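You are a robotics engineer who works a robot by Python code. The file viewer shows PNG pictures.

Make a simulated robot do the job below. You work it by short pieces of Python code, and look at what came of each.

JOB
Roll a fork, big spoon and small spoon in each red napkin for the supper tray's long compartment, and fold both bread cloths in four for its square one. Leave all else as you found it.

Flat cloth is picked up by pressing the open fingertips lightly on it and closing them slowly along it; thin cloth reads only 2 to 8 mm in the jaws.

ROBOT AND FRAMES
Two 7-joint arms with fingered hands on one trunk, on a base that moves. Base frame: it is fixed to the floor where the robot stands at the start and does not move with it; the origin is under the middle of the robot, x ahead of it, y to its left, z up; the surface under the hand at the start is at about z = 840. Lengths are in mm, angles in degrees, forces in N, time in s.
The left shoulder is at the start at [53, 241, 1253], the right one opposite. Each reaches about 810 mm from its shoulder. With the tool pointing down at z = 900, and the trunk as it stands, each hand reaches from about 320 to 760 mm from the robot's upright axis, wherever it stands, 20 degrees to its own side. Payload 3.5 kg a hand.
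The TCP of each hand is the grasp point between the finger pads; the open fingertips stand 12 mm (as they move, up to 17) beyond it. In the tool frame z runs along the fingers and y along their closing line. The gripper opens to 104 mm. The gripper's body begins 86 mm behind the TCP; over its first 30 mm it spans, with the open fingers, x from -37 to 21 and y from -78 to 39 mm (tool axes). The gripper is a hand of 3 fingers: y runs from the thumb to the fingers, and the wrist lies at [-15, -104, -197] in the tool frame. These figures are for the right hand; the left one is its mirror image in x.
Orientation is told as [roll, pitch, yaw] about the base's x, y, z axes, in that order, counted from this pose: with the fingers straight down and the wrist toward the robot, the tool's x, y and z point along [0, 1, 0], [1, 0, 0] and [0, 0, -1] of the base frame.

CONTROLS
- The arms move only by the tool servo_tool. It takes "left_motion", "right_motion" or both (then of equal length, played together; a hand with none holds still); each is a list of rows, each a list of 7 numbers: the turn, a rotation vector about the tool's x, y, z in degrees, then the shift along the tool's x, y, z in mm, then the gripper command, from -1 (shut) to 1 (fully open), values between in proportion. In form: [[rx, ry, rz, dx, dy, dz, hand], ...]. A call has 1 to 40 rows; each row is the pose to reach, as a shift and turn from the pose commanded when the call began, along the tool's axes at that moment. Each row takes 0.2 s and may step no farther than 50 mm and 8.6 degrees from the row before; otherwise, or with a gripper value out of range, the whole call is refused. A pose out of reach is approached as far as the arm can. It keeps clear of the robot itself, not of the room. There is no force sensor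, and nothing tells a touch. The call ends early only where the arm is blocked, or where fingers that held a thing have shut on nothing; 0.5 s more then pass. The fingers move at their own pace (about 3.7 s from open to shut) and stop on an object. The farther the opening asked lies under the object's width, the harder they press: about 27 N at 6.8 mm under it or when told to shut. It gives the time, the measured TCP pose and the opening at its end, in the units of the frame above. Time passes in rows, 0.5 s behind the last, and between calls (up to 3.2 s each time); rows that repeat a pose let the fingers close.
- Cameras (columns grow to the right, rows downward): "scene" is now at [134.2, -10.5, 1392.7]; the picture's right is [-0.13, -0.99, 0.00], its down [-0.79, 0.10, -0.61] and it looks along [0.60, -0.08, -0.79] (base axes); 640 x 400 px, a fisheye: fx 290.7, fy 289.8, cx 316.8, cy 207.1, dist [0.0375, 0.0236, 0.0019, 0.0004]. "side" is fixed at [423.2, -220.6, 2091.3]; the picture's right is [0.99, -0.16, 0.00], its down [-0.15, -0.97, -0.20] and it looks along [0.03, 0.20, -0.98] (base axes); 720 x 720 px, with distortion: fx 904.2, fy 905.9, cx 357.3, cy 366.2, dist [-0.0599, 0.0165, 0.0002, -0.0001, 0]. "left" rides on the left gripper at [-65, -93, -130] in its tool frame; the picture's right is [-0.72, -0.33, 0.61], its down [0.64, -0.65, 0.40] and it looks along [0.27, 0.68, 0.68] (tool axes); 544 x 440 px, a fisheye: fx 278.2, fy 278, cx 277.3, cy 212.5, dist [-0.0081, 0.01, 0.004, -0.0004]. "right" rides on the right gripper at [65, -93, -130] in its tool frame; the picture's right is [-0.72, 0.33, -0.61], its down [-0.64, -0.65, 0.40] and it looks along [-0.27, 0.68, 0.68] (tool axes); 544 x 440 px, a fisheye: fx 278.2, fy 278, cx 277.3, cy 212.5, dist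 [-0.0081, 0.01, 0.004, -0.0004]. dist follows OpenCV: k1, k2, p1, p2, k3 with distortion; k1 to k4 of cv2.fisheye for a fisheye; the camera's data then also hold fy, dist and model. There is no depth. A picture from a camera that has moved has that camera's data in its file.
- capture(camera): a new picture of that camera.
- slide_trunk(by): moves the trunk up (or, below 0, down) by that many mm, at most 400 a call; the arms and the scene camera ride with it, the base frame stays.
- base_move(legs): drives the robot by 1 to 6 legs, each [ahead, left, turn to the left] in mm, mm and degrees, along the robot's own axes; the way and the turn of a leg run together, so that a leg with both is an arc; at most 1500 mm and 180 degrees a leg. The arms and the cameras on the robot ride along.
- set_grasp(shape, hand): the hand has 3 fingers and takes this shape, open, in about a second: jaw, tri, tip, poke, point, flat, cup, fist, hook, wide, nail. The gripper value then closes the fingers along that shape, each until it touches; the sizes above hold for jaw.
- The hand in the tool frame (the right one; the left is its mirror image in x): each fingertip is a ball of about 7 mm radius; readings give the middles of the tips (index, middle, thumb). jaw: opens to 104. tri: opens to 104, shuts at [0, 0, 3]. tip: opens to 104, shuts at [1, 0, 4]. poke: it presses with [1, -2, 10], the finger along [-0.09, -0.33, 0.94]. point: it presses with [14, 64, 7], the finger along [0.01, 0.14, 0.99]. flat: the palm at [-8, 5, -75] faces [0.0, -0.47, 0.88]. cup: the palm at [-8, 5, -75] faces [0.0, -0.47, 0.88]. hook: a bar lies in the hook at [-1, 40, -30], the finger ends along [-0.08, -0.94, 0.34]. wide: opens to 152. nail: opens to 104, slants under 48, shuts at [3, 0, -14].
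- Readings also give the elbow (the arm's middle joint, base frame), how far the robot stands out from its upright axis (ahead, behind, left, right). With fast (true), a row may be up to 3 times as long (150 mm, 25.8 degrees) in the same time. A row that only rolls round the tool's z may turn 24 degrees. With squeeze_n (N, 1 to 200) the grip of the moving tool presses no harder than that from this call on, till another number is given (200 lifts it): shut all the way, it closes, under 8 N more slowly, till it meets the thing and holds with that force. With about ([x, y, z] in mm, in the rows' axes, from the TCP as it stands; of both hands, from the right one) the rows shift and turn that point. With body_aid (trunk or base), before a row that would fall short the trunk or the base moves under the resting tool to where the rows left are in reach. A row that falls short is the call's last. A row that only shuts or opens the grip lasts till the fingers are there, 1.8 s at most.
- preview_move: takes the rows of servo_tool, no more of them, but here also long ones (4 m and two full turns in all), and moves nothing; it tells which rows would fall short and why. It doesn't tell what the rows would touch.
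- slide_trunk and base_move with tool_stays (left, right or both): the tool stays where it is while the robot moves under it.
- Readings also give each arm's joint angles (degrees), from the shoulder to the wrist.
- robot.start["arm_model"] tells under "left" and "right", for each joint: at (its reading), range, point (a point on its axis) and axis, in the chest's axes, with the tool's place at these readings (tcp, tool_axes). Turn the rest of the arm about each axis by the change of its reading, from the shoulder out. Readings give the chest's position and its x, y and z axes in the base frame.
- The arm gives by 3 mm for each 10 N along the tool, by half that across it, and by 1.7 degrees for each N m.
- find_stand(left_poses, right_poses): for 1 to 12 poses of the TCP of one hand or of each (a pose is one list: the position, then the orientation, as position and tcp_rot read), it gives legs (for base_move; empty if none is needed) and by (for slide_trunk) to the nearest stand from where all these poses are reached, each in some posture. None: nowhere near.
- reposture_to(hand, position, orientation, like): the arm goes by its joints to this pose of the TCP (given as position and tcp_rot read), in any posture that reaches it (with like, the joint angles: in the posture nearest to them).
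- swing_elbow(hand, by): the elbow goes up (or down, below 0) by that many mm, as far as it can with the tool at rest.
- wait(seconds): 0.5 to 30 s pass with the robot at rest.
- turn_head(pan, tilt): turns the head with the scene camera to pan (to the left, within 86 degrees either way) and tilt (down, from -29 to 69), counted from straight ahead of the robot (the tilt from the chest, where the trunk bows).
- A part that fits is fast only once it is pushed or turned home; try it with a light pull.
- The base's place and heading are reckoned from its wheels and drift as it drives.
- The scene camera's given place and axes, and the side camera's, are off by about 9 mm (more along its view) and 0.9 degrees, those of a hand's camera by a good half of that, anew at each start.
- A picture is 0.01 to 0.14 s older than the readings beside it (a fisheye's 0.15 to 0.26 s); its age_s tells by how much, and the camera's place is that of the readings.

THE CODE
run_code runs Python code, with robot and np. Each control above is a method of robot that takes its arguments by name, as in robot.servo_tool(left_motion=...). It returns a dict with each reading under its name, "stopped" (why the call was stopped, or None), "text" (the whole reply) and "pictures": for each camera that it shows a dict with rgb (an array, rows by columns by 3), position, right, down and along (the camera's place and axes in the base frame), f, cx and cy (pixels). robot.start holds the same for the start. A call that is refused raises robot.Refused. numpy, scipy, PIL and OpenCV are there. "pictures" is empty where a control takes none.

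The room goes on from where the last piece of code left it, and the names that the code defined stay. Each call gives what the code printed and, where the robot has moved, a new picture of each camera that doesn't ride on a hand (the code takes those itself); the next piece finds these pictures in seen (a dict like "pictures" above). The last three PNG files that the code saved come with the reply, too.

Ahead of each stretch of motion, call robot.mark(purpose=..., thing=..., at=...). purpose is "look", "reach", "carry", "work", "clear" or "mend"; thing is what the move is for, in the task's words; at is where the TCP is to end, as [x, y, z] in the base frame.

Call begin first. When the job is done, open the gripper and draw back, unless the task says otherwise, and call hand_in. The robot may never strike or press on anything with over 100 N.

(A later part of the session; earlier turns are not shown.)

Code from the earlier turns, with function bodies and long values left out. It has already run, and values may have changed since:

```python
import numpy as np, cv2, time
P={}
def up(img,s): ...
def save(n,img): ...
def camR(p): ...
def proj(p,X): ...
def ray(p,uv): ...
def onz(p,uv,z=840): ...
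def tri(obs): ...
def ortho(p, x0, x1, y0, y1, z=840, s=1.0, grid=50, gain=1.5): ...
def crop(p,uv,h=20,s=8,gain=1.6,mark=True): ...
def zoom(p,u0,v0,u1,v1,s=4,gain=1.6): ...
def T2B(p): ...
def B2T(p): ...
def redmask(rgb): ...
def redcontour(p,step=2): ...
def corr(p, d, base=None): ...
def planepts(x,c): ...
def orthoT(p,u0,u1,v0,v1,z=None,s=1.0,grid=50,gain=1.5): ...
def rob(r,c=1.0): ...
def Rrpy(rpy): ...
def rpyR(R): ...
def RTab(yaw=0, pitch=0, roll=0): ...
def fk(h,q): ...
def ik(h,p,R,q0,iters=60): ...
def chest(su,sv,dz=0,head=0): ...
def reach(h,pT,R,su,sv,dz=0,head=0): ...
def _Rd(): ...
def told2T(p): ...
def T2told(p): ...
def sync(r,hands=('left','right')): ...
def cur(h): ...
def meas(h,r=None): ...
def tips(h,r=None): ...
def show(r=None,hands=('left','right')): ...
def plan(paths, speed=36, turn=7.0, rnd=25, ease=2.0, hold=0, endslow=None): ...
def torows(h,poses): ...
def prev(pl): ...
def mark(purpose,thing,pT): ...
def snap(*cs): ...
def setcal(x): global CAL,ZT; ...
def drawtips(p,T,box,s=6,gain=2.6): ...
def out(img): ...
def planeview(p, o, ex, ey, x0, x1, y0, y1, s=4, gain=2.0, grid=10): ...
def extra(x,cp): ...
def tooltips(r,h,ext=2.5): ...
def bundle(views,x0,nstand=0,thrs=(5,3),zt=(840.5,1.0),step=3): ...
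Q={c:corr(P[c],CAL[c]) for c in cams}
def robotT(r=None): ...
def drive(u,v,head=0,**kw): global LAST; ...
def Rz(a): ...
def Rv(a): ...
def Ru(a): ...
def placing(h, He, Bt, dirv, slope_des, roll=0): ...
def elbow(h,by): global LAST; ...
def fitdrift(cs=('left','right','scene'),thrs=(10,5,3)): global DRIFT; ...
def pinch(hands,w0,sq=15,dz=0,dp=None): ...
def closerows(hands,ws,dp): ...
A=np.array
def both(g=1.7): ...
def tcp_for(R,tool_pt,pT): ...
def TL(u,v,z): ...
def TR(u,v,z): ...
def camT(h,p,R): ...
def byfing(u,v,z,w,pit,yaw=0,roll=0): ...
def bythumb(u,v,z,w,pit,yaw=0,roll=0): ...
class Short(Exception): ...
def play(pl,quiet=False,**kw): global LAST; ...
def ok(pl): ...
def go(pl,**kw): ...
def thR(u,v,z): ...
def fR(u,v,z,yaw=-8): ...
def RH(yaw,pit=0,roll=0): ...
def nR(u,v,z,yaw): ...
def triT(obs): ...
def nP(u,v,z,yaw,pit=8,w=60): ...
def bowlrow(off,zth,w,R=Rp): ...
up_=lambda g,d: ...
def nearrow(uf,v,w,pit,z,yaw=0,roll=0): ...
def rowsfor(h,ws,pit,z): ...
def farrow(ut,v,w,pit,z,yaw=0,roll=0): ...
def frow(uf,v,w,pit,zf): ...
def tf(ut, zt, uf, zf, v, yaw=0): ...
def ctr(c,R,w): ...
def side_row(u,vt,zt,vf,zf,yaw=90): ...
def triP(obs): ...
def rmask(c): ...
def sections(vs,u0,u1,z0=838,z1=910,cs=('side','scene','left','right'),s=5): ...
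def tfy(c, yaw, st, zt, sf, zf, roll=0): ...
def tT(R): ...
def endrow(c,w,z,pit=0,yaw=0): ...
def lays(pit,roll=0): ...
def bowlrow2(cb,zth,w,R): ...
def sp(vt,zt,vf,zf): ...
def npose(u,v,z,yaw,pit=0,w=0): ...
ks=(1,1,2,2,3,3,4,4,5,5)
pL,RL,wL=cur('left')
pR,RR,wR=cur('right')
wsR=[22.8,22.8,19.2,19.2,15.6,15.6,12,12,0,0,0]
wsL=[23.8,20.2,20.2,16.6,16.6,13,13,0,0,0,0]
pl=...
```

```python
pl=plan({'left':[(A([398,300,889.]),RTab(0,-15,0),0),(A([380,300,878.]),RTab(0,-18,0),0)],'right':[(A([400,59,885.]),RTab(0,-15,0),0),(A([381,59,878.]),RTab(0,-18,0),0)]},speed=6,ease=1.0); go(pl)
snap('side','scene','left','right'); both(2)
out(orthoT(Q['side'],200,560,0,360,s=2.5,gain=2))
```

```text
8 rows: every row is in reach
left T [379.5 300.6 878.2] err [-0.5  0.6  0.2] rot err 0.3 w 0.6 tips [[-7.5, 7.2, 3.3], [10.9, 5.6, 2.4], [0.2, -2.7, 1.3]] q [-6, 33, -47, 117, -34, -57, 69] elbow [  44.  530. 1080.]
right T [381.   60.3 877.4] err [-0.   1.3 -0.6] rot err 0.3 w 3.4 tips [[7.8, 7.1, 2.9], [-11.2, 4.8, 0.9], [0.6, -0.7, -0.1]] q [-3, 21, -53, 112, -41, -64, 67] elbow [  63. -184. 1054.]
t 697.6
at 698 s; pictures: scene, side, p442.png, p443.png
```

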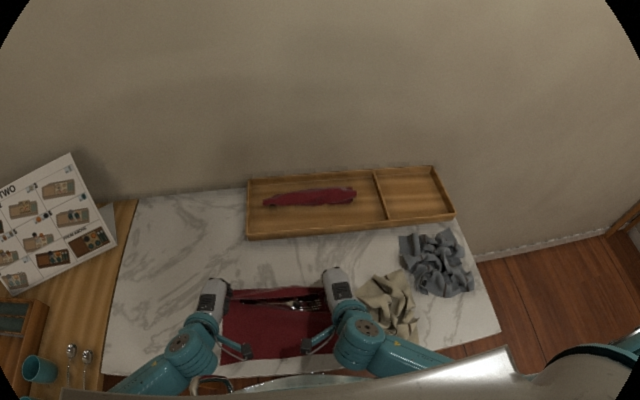

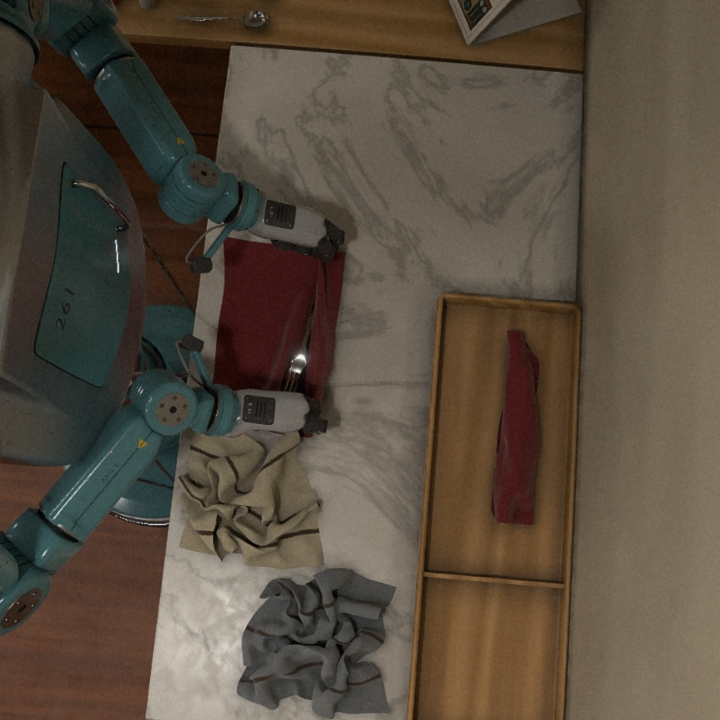

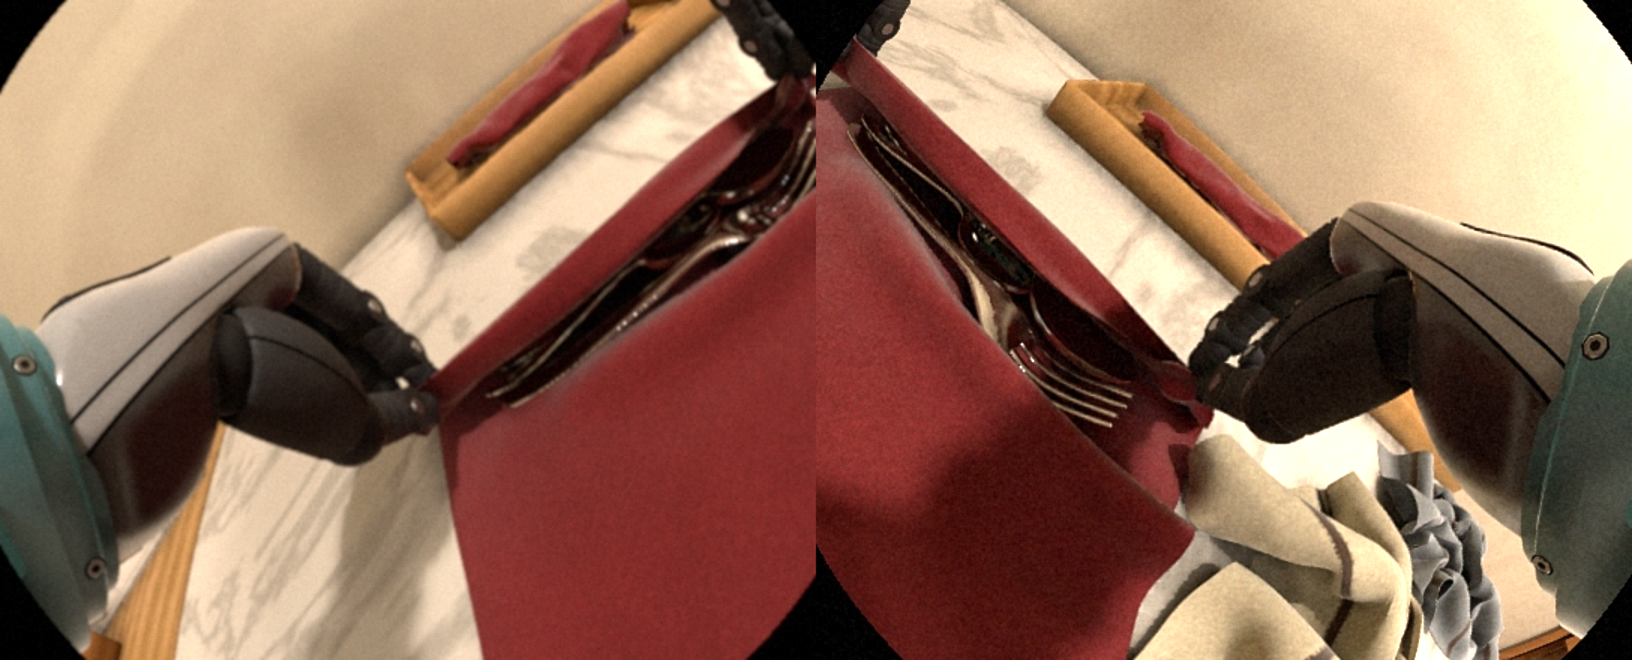

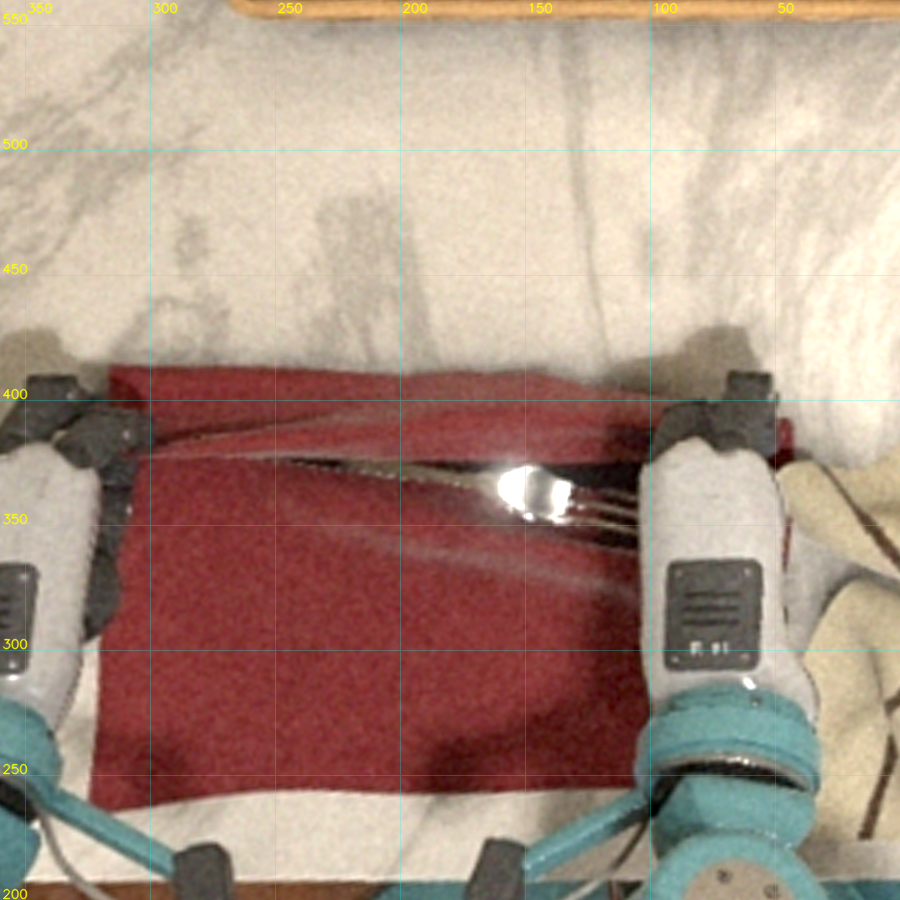

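```python
pl=plan({'left':[(A([368,300,868.]),RTab(0,-20,0),0),(A([359,299,858.]),RTab(0,-22,0),0)],'right':[(A([364,59,870.]),RTab(0,-20,0),0),(A([350,60,861.]),RTab(0,-22,0),0)]},speed=6,ease=1.0); go(pl)
snap('side','scene','left','right'); both(2)
out(orthoT(Q['side'],200,560,0,360,s=2.5,gain=2))
```

```text
7 rows: every row is in reach
left T [358.9 299.5 857.4] err [-0.1  0.5 -0.6] rot err 0.2 w 0.6 tips [[-7.5, 7.2, 3.3], [10.9, 5.6, 2.4], [0.2, -2.7, 1.3]] q [-11, 32, -47, 112, -49, -52, 78] elbow [  17.  522. 1079.]
right T [350.2  61.5 860.5] err [ 0.2  1.5 -0.5] rot err 0.3 w 3.4 tips [[7.8, 7.1, 2.9], [-11.2, 4.8, 0.9], [0.6, -0.7, -0.1]] q [-8, 22, -56, 109, -53, -61, 77] elbow [  36. -188. 1057.]
t 699.3
at 699 s; pictures: scene, side, p444.png, p445.png
```

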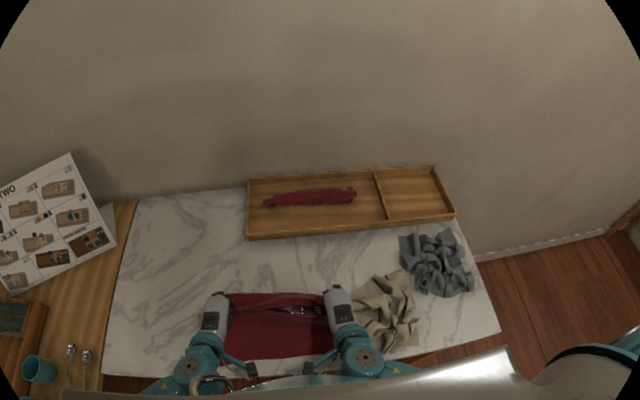

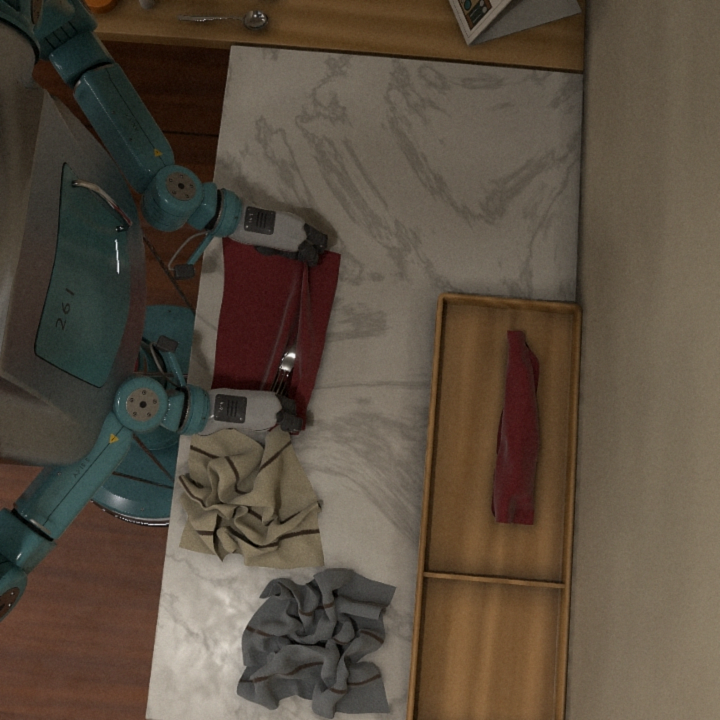

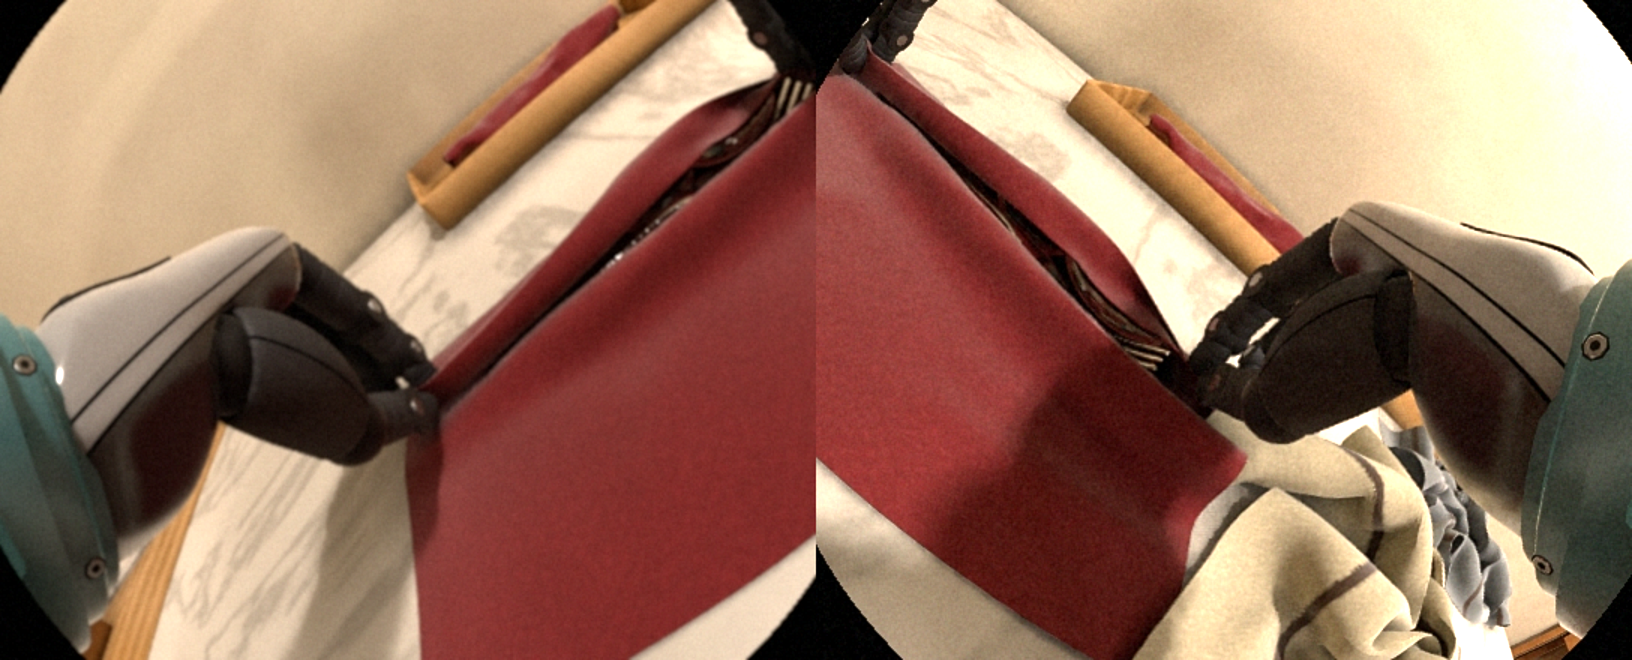

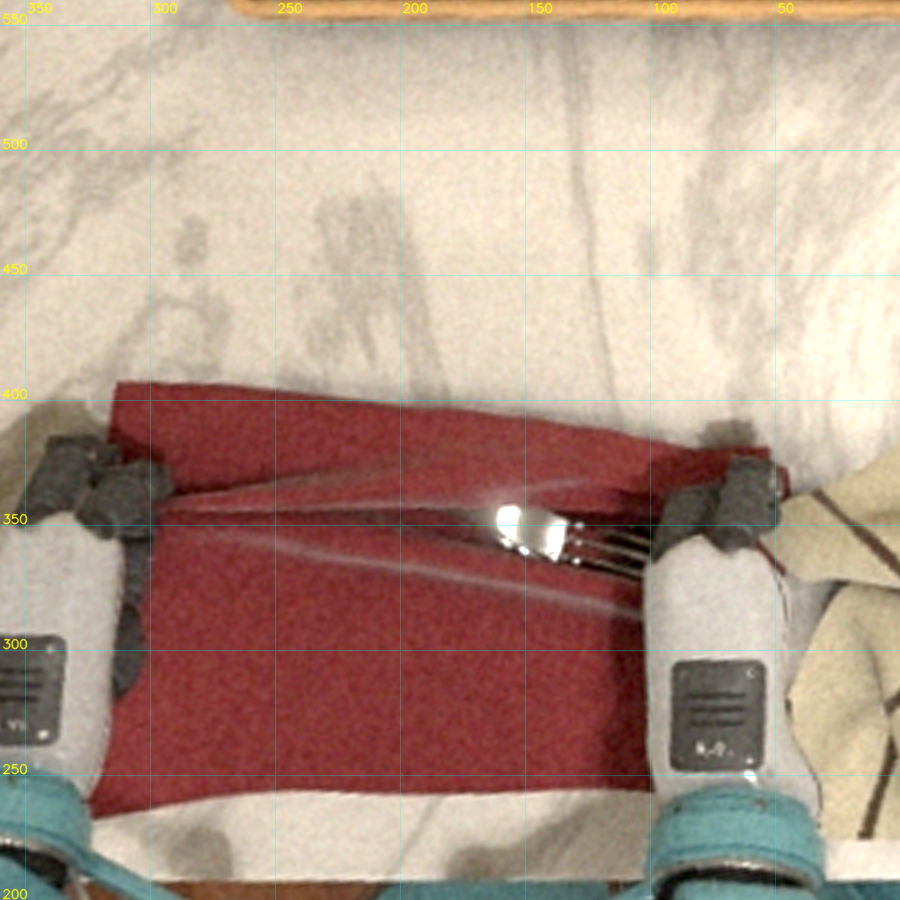

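```python
pR,RR,_=cur('right'); pL,RL,_=cur('left')
yR=tT(RR)[:,1]; zR=tT(RR)[:,2]; yL=tT(RL)[:,1]; zL=tT(RL)[:,2]
mark('clear','second red napkin, far flap',(300,70,915))
pl=plan({'right':[(pR-4*yR+A([0,0,2]),RR,14),(pR-6*yR+A([0,-3,8])-12*zR,RR,20),(A([330,56,895.]),RTab(0,-12,0),28),(A([290,70,915.]),RTab(5,-3,0),42)],
         'left':[(pL-4*yL+A([0,0,2]),RL,14),(pL-6*yL+A([0,3,8])-12*zL,RL,20),(A([335,305,893.]),RTab(0,-12,0),28),(A([285,305,915.]),RTab(-5,-3,0),42)]},speed=[4,8,14,18],ease=1.0)
go(pl)
snap('side','scene','left','right'); both(2)
out(orthoT(Q['side'],200,460,0,360,s=3.2,gain=2))
```

```text
11 rows: right hand would fall short: row 9, 10, 11 (row 9: the arm would meet the robot's body; short by 6.0 mm and 1.0 degrees; the last pose is in reach with the trunk moved by 50.0 mm; with body_aid the robot looks for a place from which the rows are in reach)
Traceback (most recent call last):
  File "code299", line 6, in <module>
    go(pl)
    ~~^^^^
  File "code107", line 9, in go
    if not ok(pl): raise Short()
                   ^^^^^^^^^^^^^
Short
at 699 s; pictures: scene, side
```

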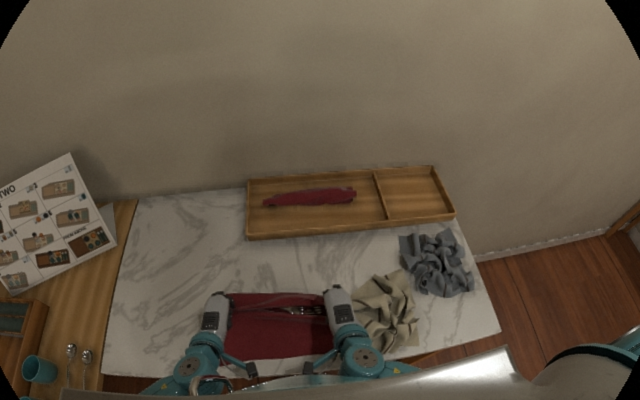

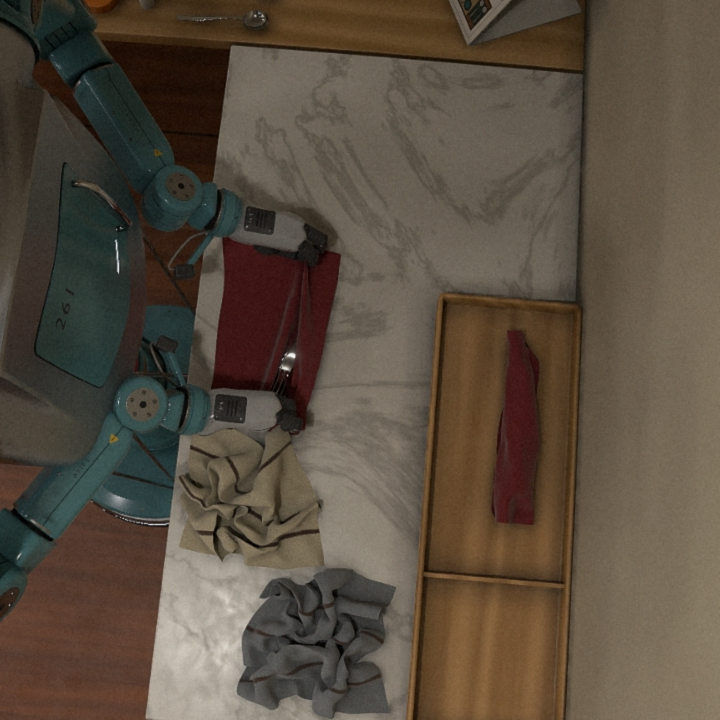

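```python
pl=plan({'right':[(pR-4*yR+A([0,0,2]),RR,14),(pR-6*yR+A([0,-3,8])-12*zR,RR,20),(A([332,56,893.]),RTab(3,-12,0),28),(A([305,62,908.]),RTab(20,-2,0),40)],
         'left':[(pL-4*yL+A([0,0,2]),RL,14),(pL-6*yL+A([0,3,8])-12*zL,RL,20),(A([335,305,890.]),RTab(-3,-12,0),28),(A([300,305,905.]),RTab(-20,-2,0),40)]},speed=[4,8,14,18],ease=1.0)
go(pl)
snap('side','scene','left','right'); both(2)
out(orthoT(Q['side'],200,460,0,360,s=3.2,gain=2))
```

```text
11 rows: every row is in reach
right T [304.8  63.4 907.4] err [-0.2  1.4 -0.6] rot err 0.1 w 39.1 tips [[5.9, 27.6, 3.9], [-11.3, 27.6, 3.7], [0.1, -28.1, 3.2]] q [0, 31, -56, 130, -12, -74, 45] elbow [  77. -233. 1073.]
left T [299.2 306.5 905.1] err [-0.8  1.5  0.1] rot err 0.2 w 39.1 tips [[-5.7, 26.9, 5.0], [10.9, 27.7, 4.6], [0.0, -27.8, 3.3]] q [-2, 49, -51, 134, -5, -62, 50] elbow [  59.  598. 1130.]
t 702.3
at 702 s; pictures: scene, side, p446.png, p447.png
```

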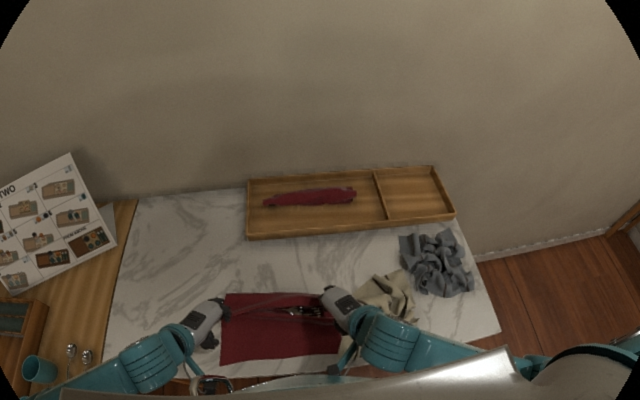

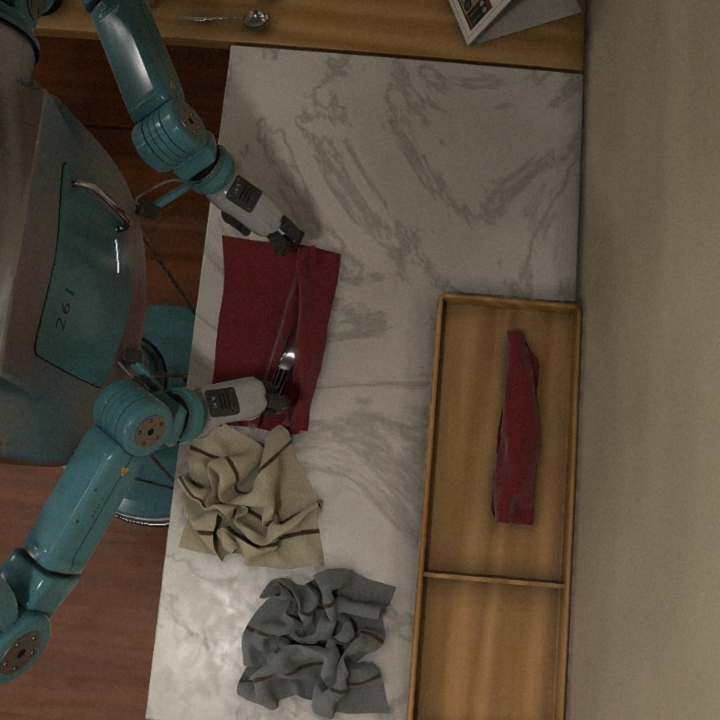

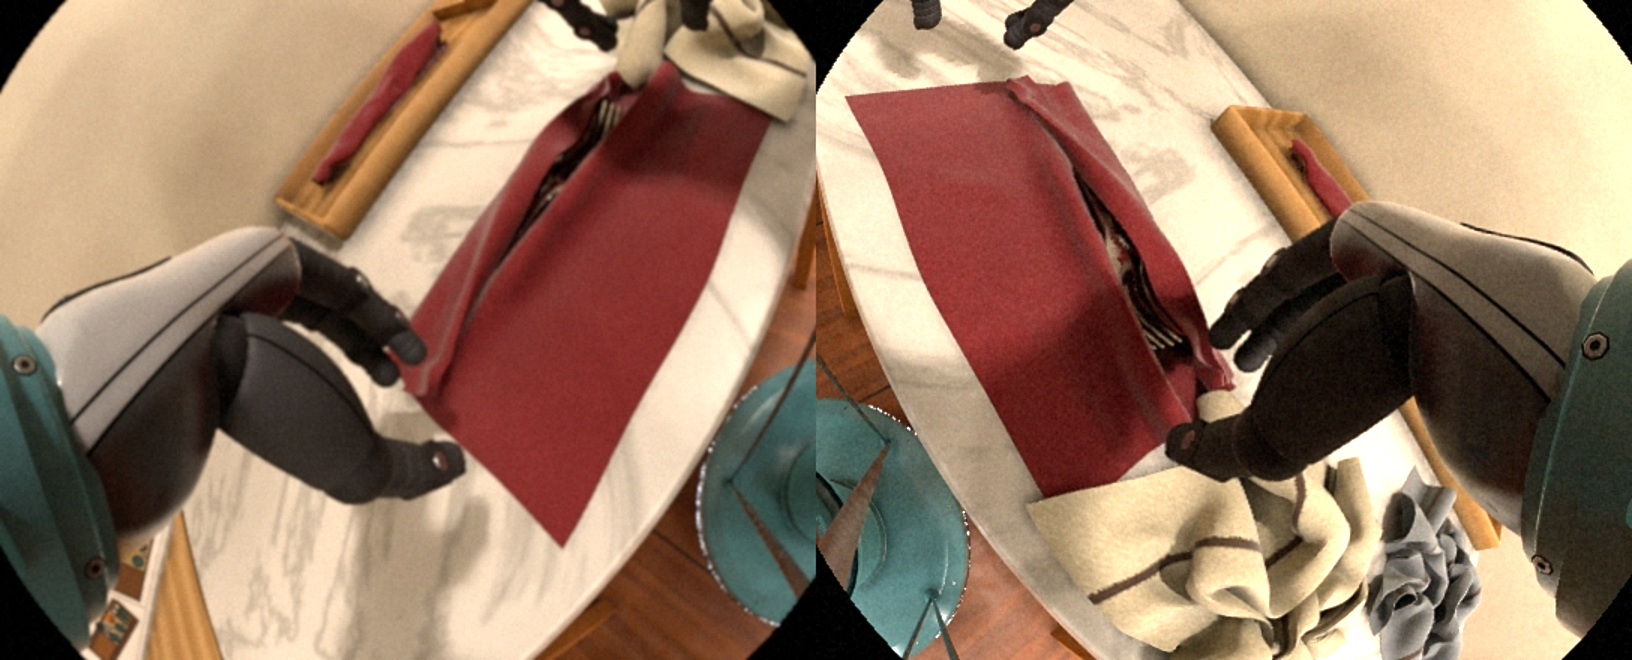

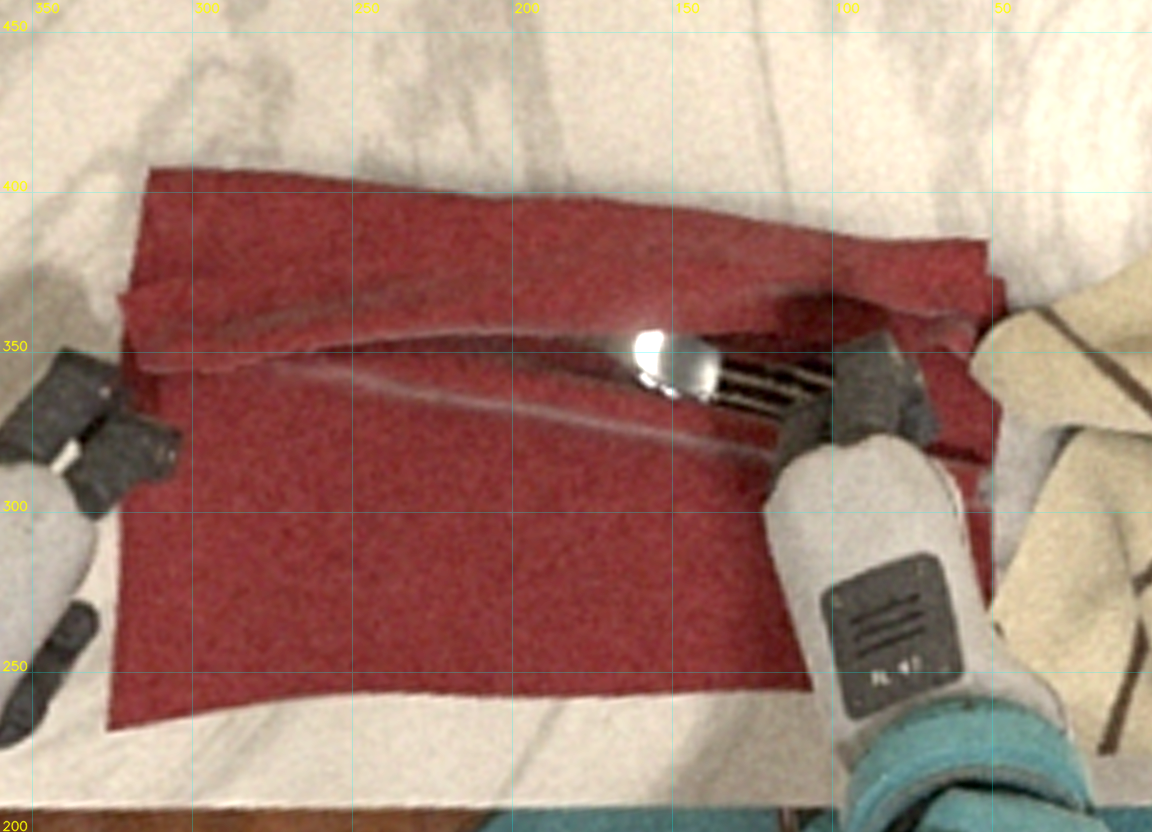

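```python
out(np.concatenate([orthoT(Q['left'],210,370,230,360,s=4.5,grid=20,gain=1.8),orthoT(Q['right'],210,370,20,160,s=4.5,grid=20,gain=2.2)],1))
def dg(c,yaw,st,sf,zt,zf,roll=0): return tfy(c,yaw,st,zt,sf,zf,roll)
cL=(241,316); cR=(249,79); yL_,yR_=-28,20
pl=plan({'left':[dg(cL,yL_,0,54,866,866),dg(cL,yL_,0,54,846.5,846.5)],'right':[dg(cR,yR_,0,54,868,868),dg(cR,yR_,0,54,847,847)]},speed=[18,6])
ok(pl)
```

```text
9 rows: every row is in reach
at 702 s; pictures: scene, side, p448.png
```

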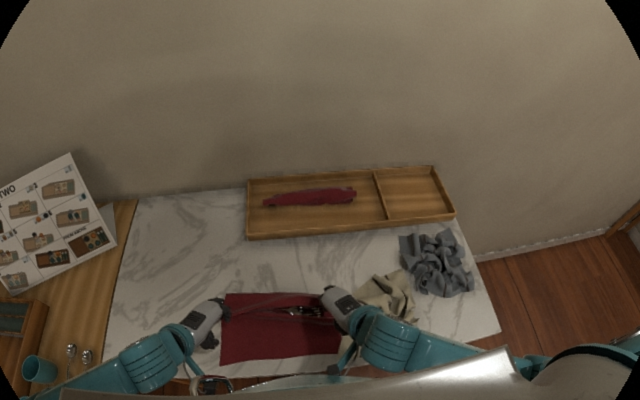

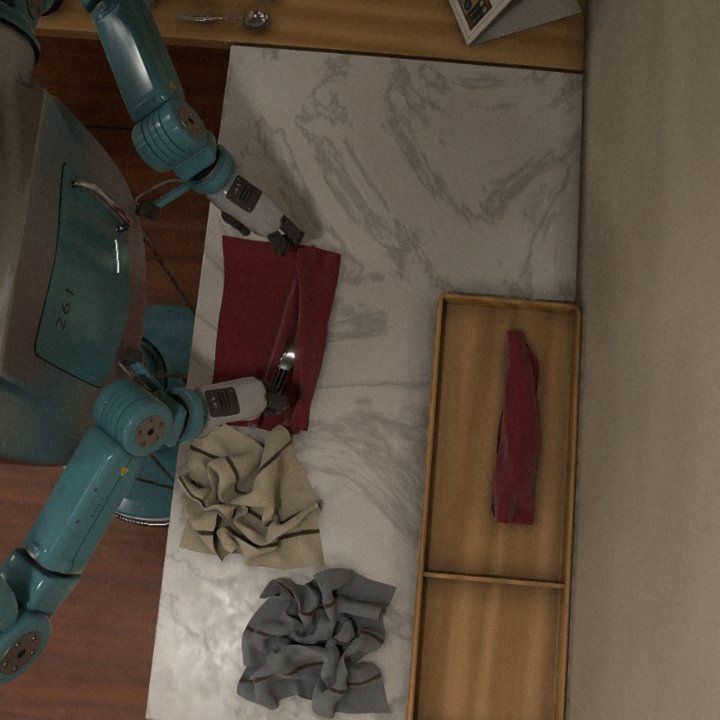

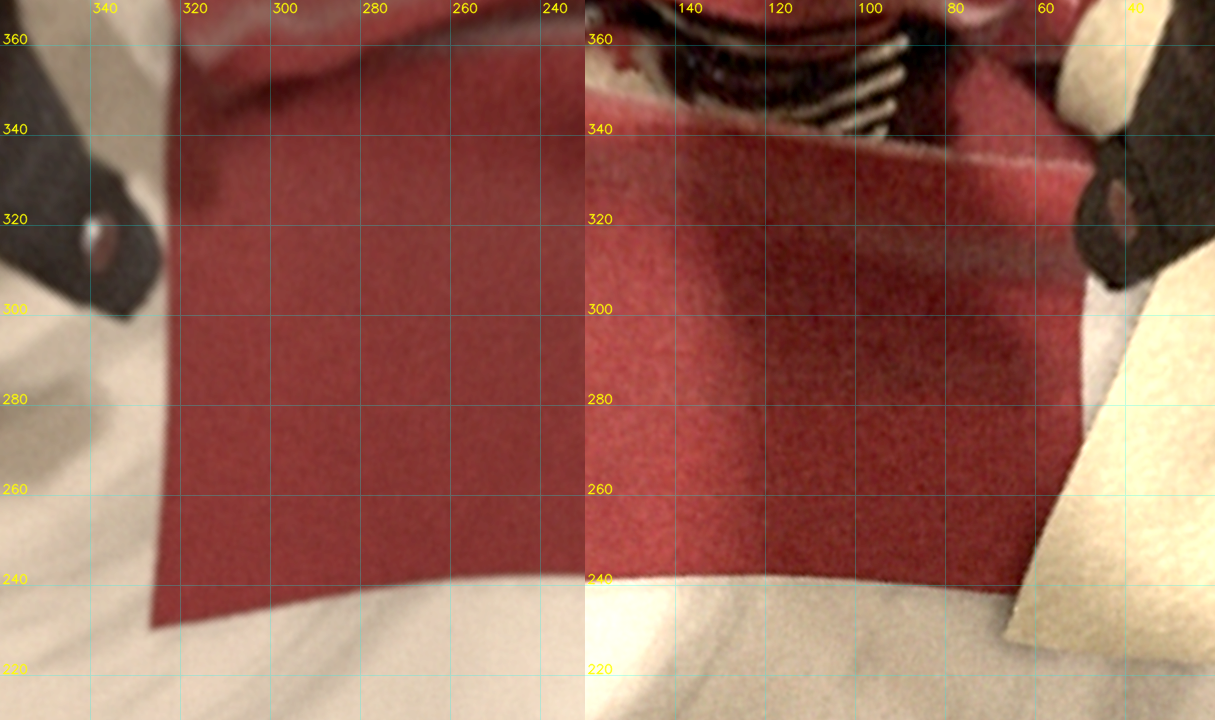

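```python
cL=(239,317); cR=(245.5,76); yL_,yR_=-28,20
mark('reach','second red napkin, near edge',dg(cR,yR_,0,54,847,847)[0])
pl=plan({'left':[dg(cL,yL_,0,54,866,866),dg(cL,yL_,0,54,852,852.5),dg(cL,yL_,0,54,846.3,847)],'right':[dg(cR,yR_,0,54,870,870),dg(cR,yR_,0,54,852,852.5),dg(cR,yR_,0,54,846.6,847.3)]},speed=[18,8,3],ease=1.0)
go(pl,squeeze_n=27); print(tips('left').round(1),tips('right').round(1))
snap('side','scene','left','right'); both(2)
```

```text
9 rows: every row is in reach
left T [262.3 304.6 853. ] err [-0.7  0.4  2.8] rot err 0.3 w 40.3 tips [[-5.7, 26.9, 5.0], [11.2, 26.6, 4.0], [0.8, -28.5, 2.6]] q [-7, 51, -54, 126, -10, -47, 48] elbow [  42.  601. 1135.]
right T [270.8  86.4 852.3] err [-0.3  1.1  1.8] rot err 0.2 w 40.6 tips [[5.9, 27.6, 3.9], [-11.3, 27.6, 3.7], [0.1, -28.1, 3.2]] q [-5, 27, -59, 120, -22, -65, 50] elbow [  48. -215. 1065.]
t 704.6
[[283.5 286.8 848.8]
 [291.2 301.9 849.7]
 [237.6 318.6 849.6]] [[294.8 101.5 849.1]
 [300.7  85.3 849.3]
 [244.4  76.9 848.4]]
at 705 s; pictures: scene, side, p449.png
```

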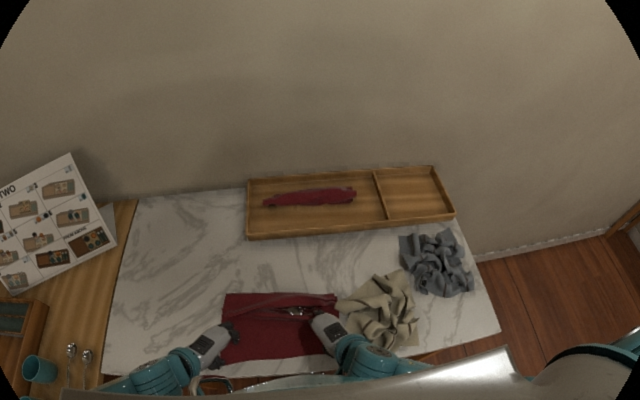

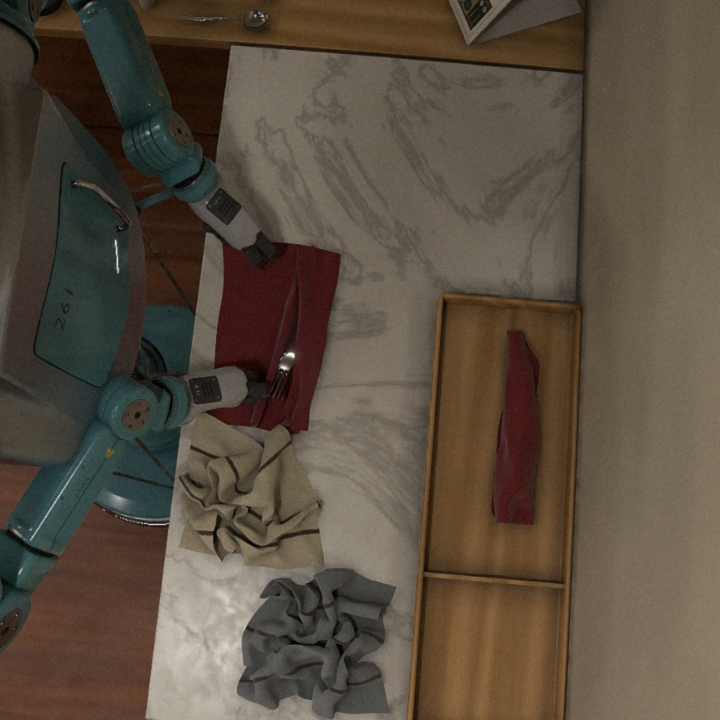

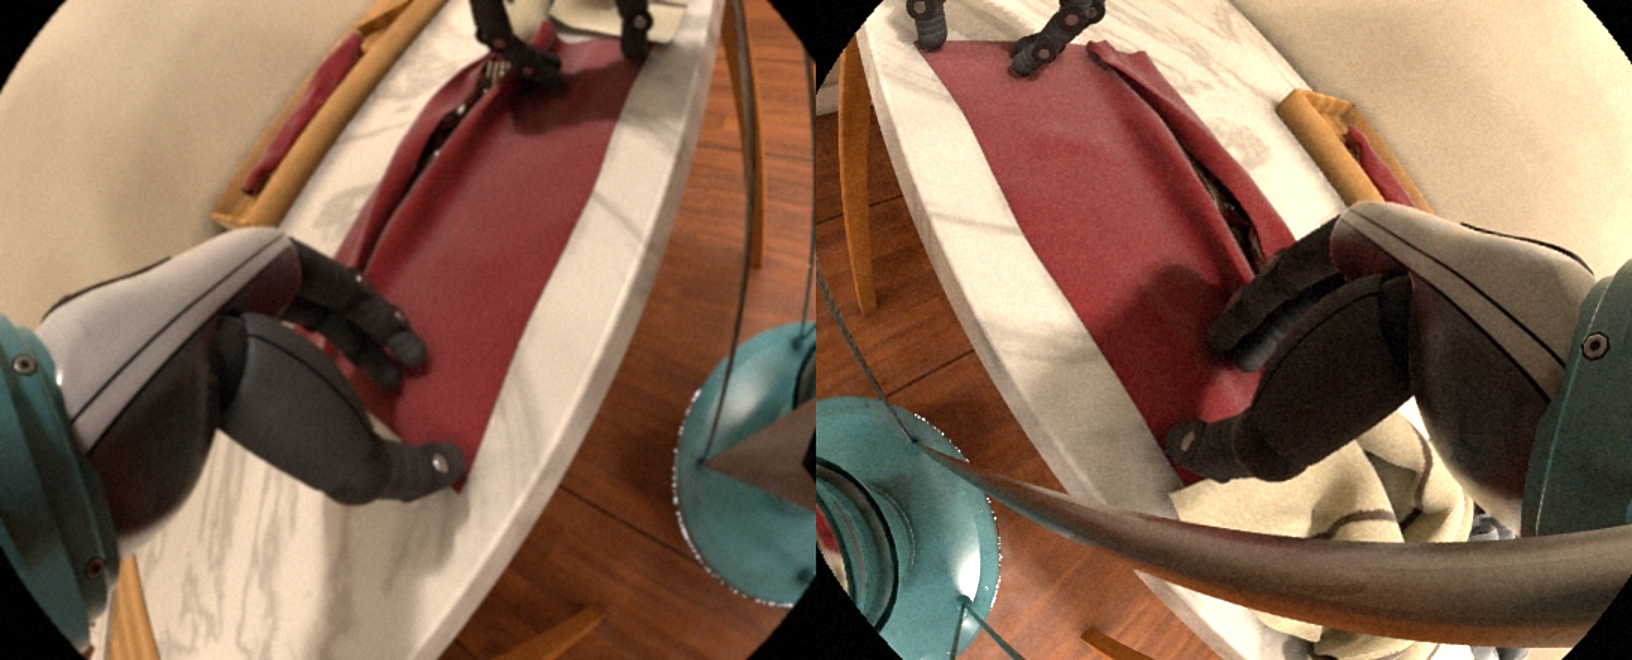

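```python
mark('work','second red napkin, near edge',dg(cR,yR_,39,54,847,847)[0])
ks=(1,1,2,2,3,3,4,4,5,5,6,6,7,7)
pl={'left':[dg(cL,yL_,3.6*k,54,847.0,848.0) for k in ks],'right':[dg(cR,yR_,3.6*k,54,846.6,847.6) for k in ks]}
play(pl,squeeze_n=27); print(tips('left').round(1),tips('right').round(1))
snap('side','scene','left','right'); both(2)
out(np.concatenate([zoom(P['left'],220,200,380,360,5,2.2),zoom(P['right'],170,180,330,340,5,2.4)],1))
```

```text
left T [273.8 299.5 851.6] err [-0.2  1.2  0.5] rot err 0.2 w 11.5 tips [[-6.2, 8.7, 3.2], [11.2, 13.1, 3.7], [-0.7, -8.0, 1.4]] q [-7, 49, -54, 124, -12, -46, 48] elbow [  41.  596. 1129.]
right T [282.8  91.1 851. ] err [-0.   1.6  0.3] rot err 0.3 w 11.2 tips [[5.6, 9.8, 1.8], [-10.9, 11.2, 3.0], [0.6, -6.6, 0.8]] q [-5, 27, -59, 118, -24, -62, 51] elbow [  50. -211. 1064.]
t 707.9
[[278.8 289.9 849. ]
 [290.8 303.2 848.8]
 [266.5 302.6 849.7]] [[290.1  99.8 849.9]
 [297.2  84.8 848.8]
 [276.4  89.5 849.7]]
at 708 s; pictures: scene, side, p450.png, p451.png
```

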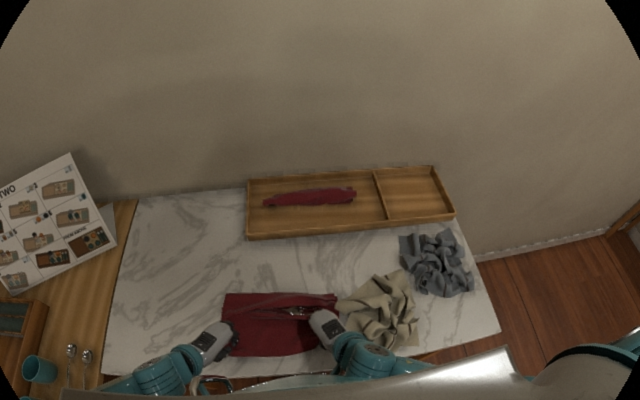

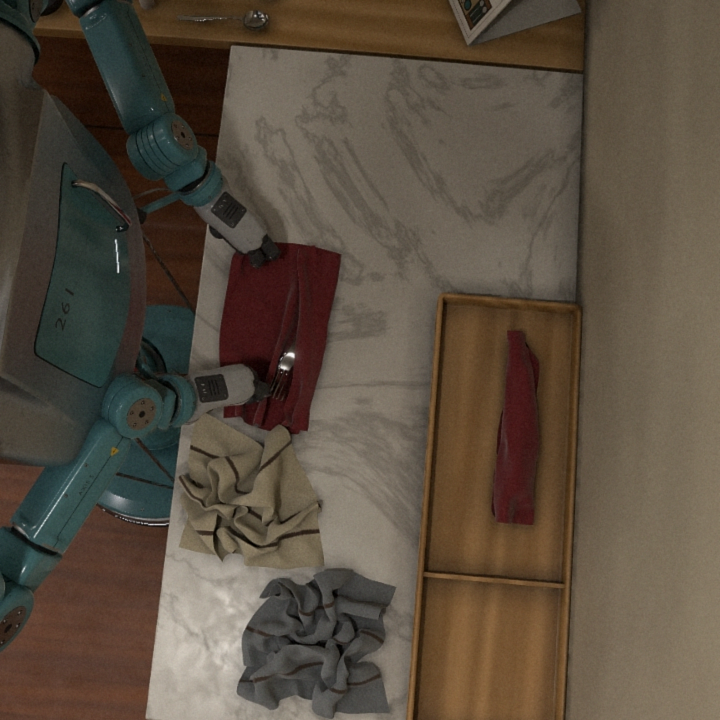

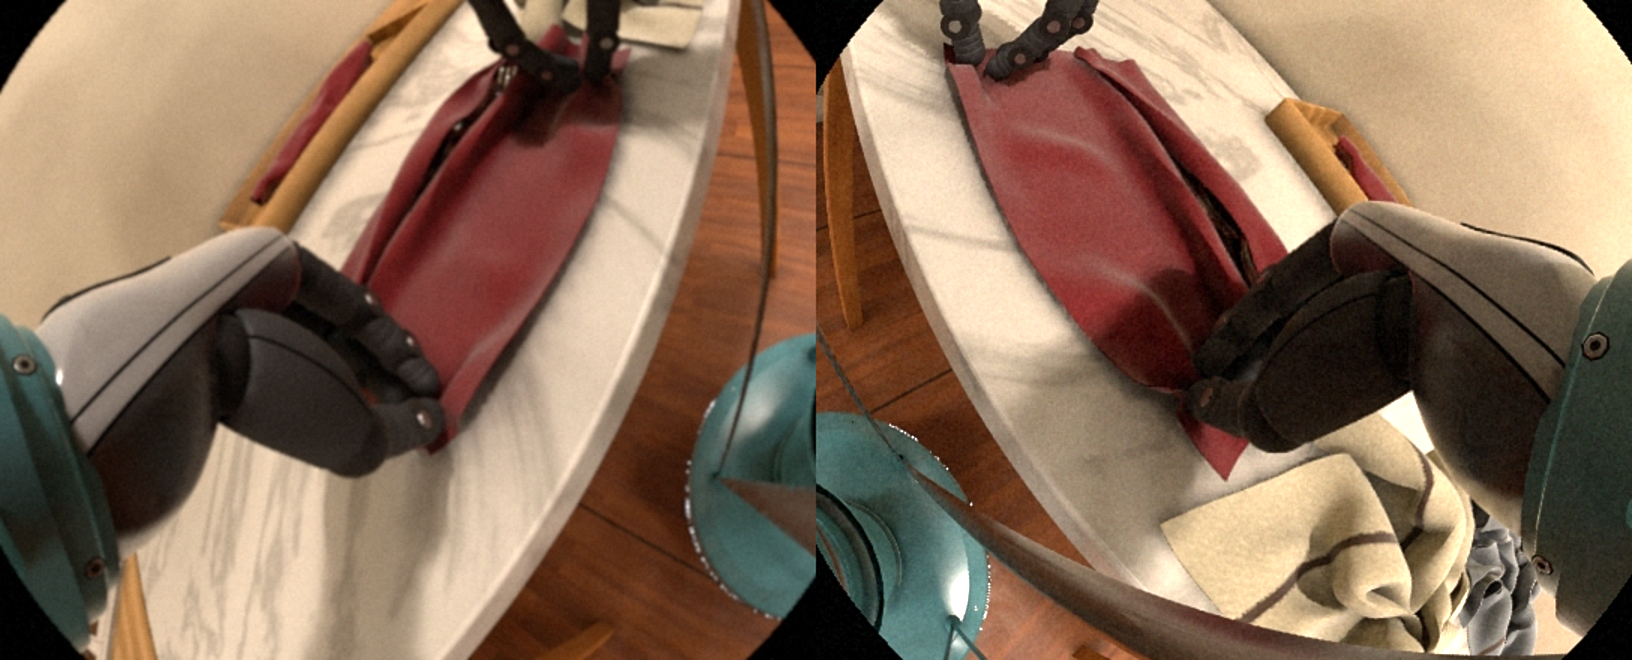

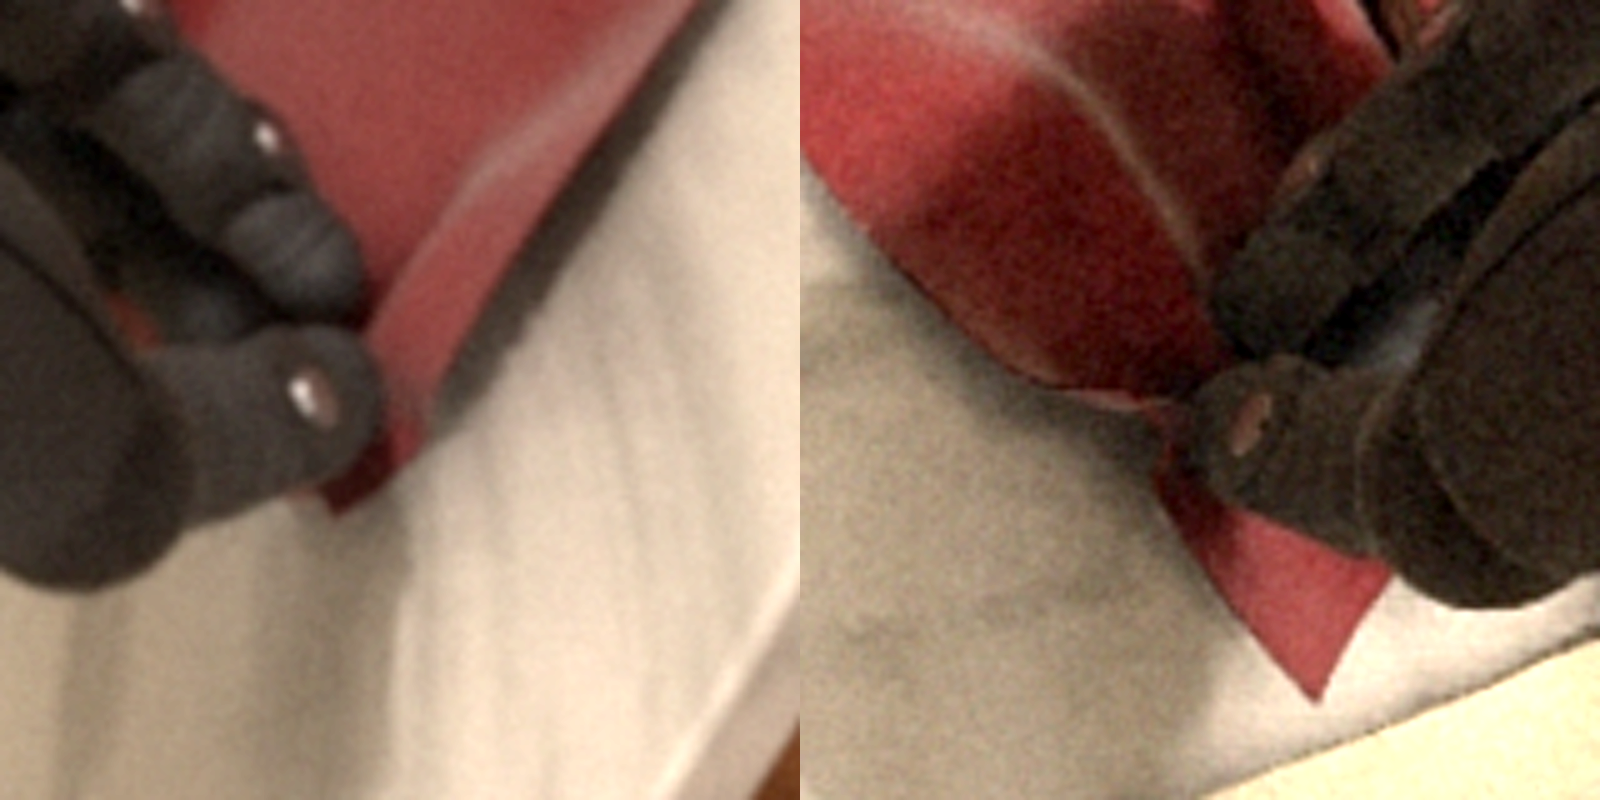

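```python
out(np.concatenate([zoom(P['left'],320,0,450,110,6,1.9),zoom(P['right'],60,0,190,110,6,1.9)],1))
out(orthoT(Q['side'],200,460,0,360,s=3.2,gain=2))
out(np.concatenate([orthoT(Q['left'],210,370,200,360,s=4.5,grid=20,gain=1.8),orthoT(Q['right'],210,370,20,180,s=4.5,grid=20,gain=2.2)],1))
```

```text
at 708 s; pictures: p452.png, p453.png, p454.png
```

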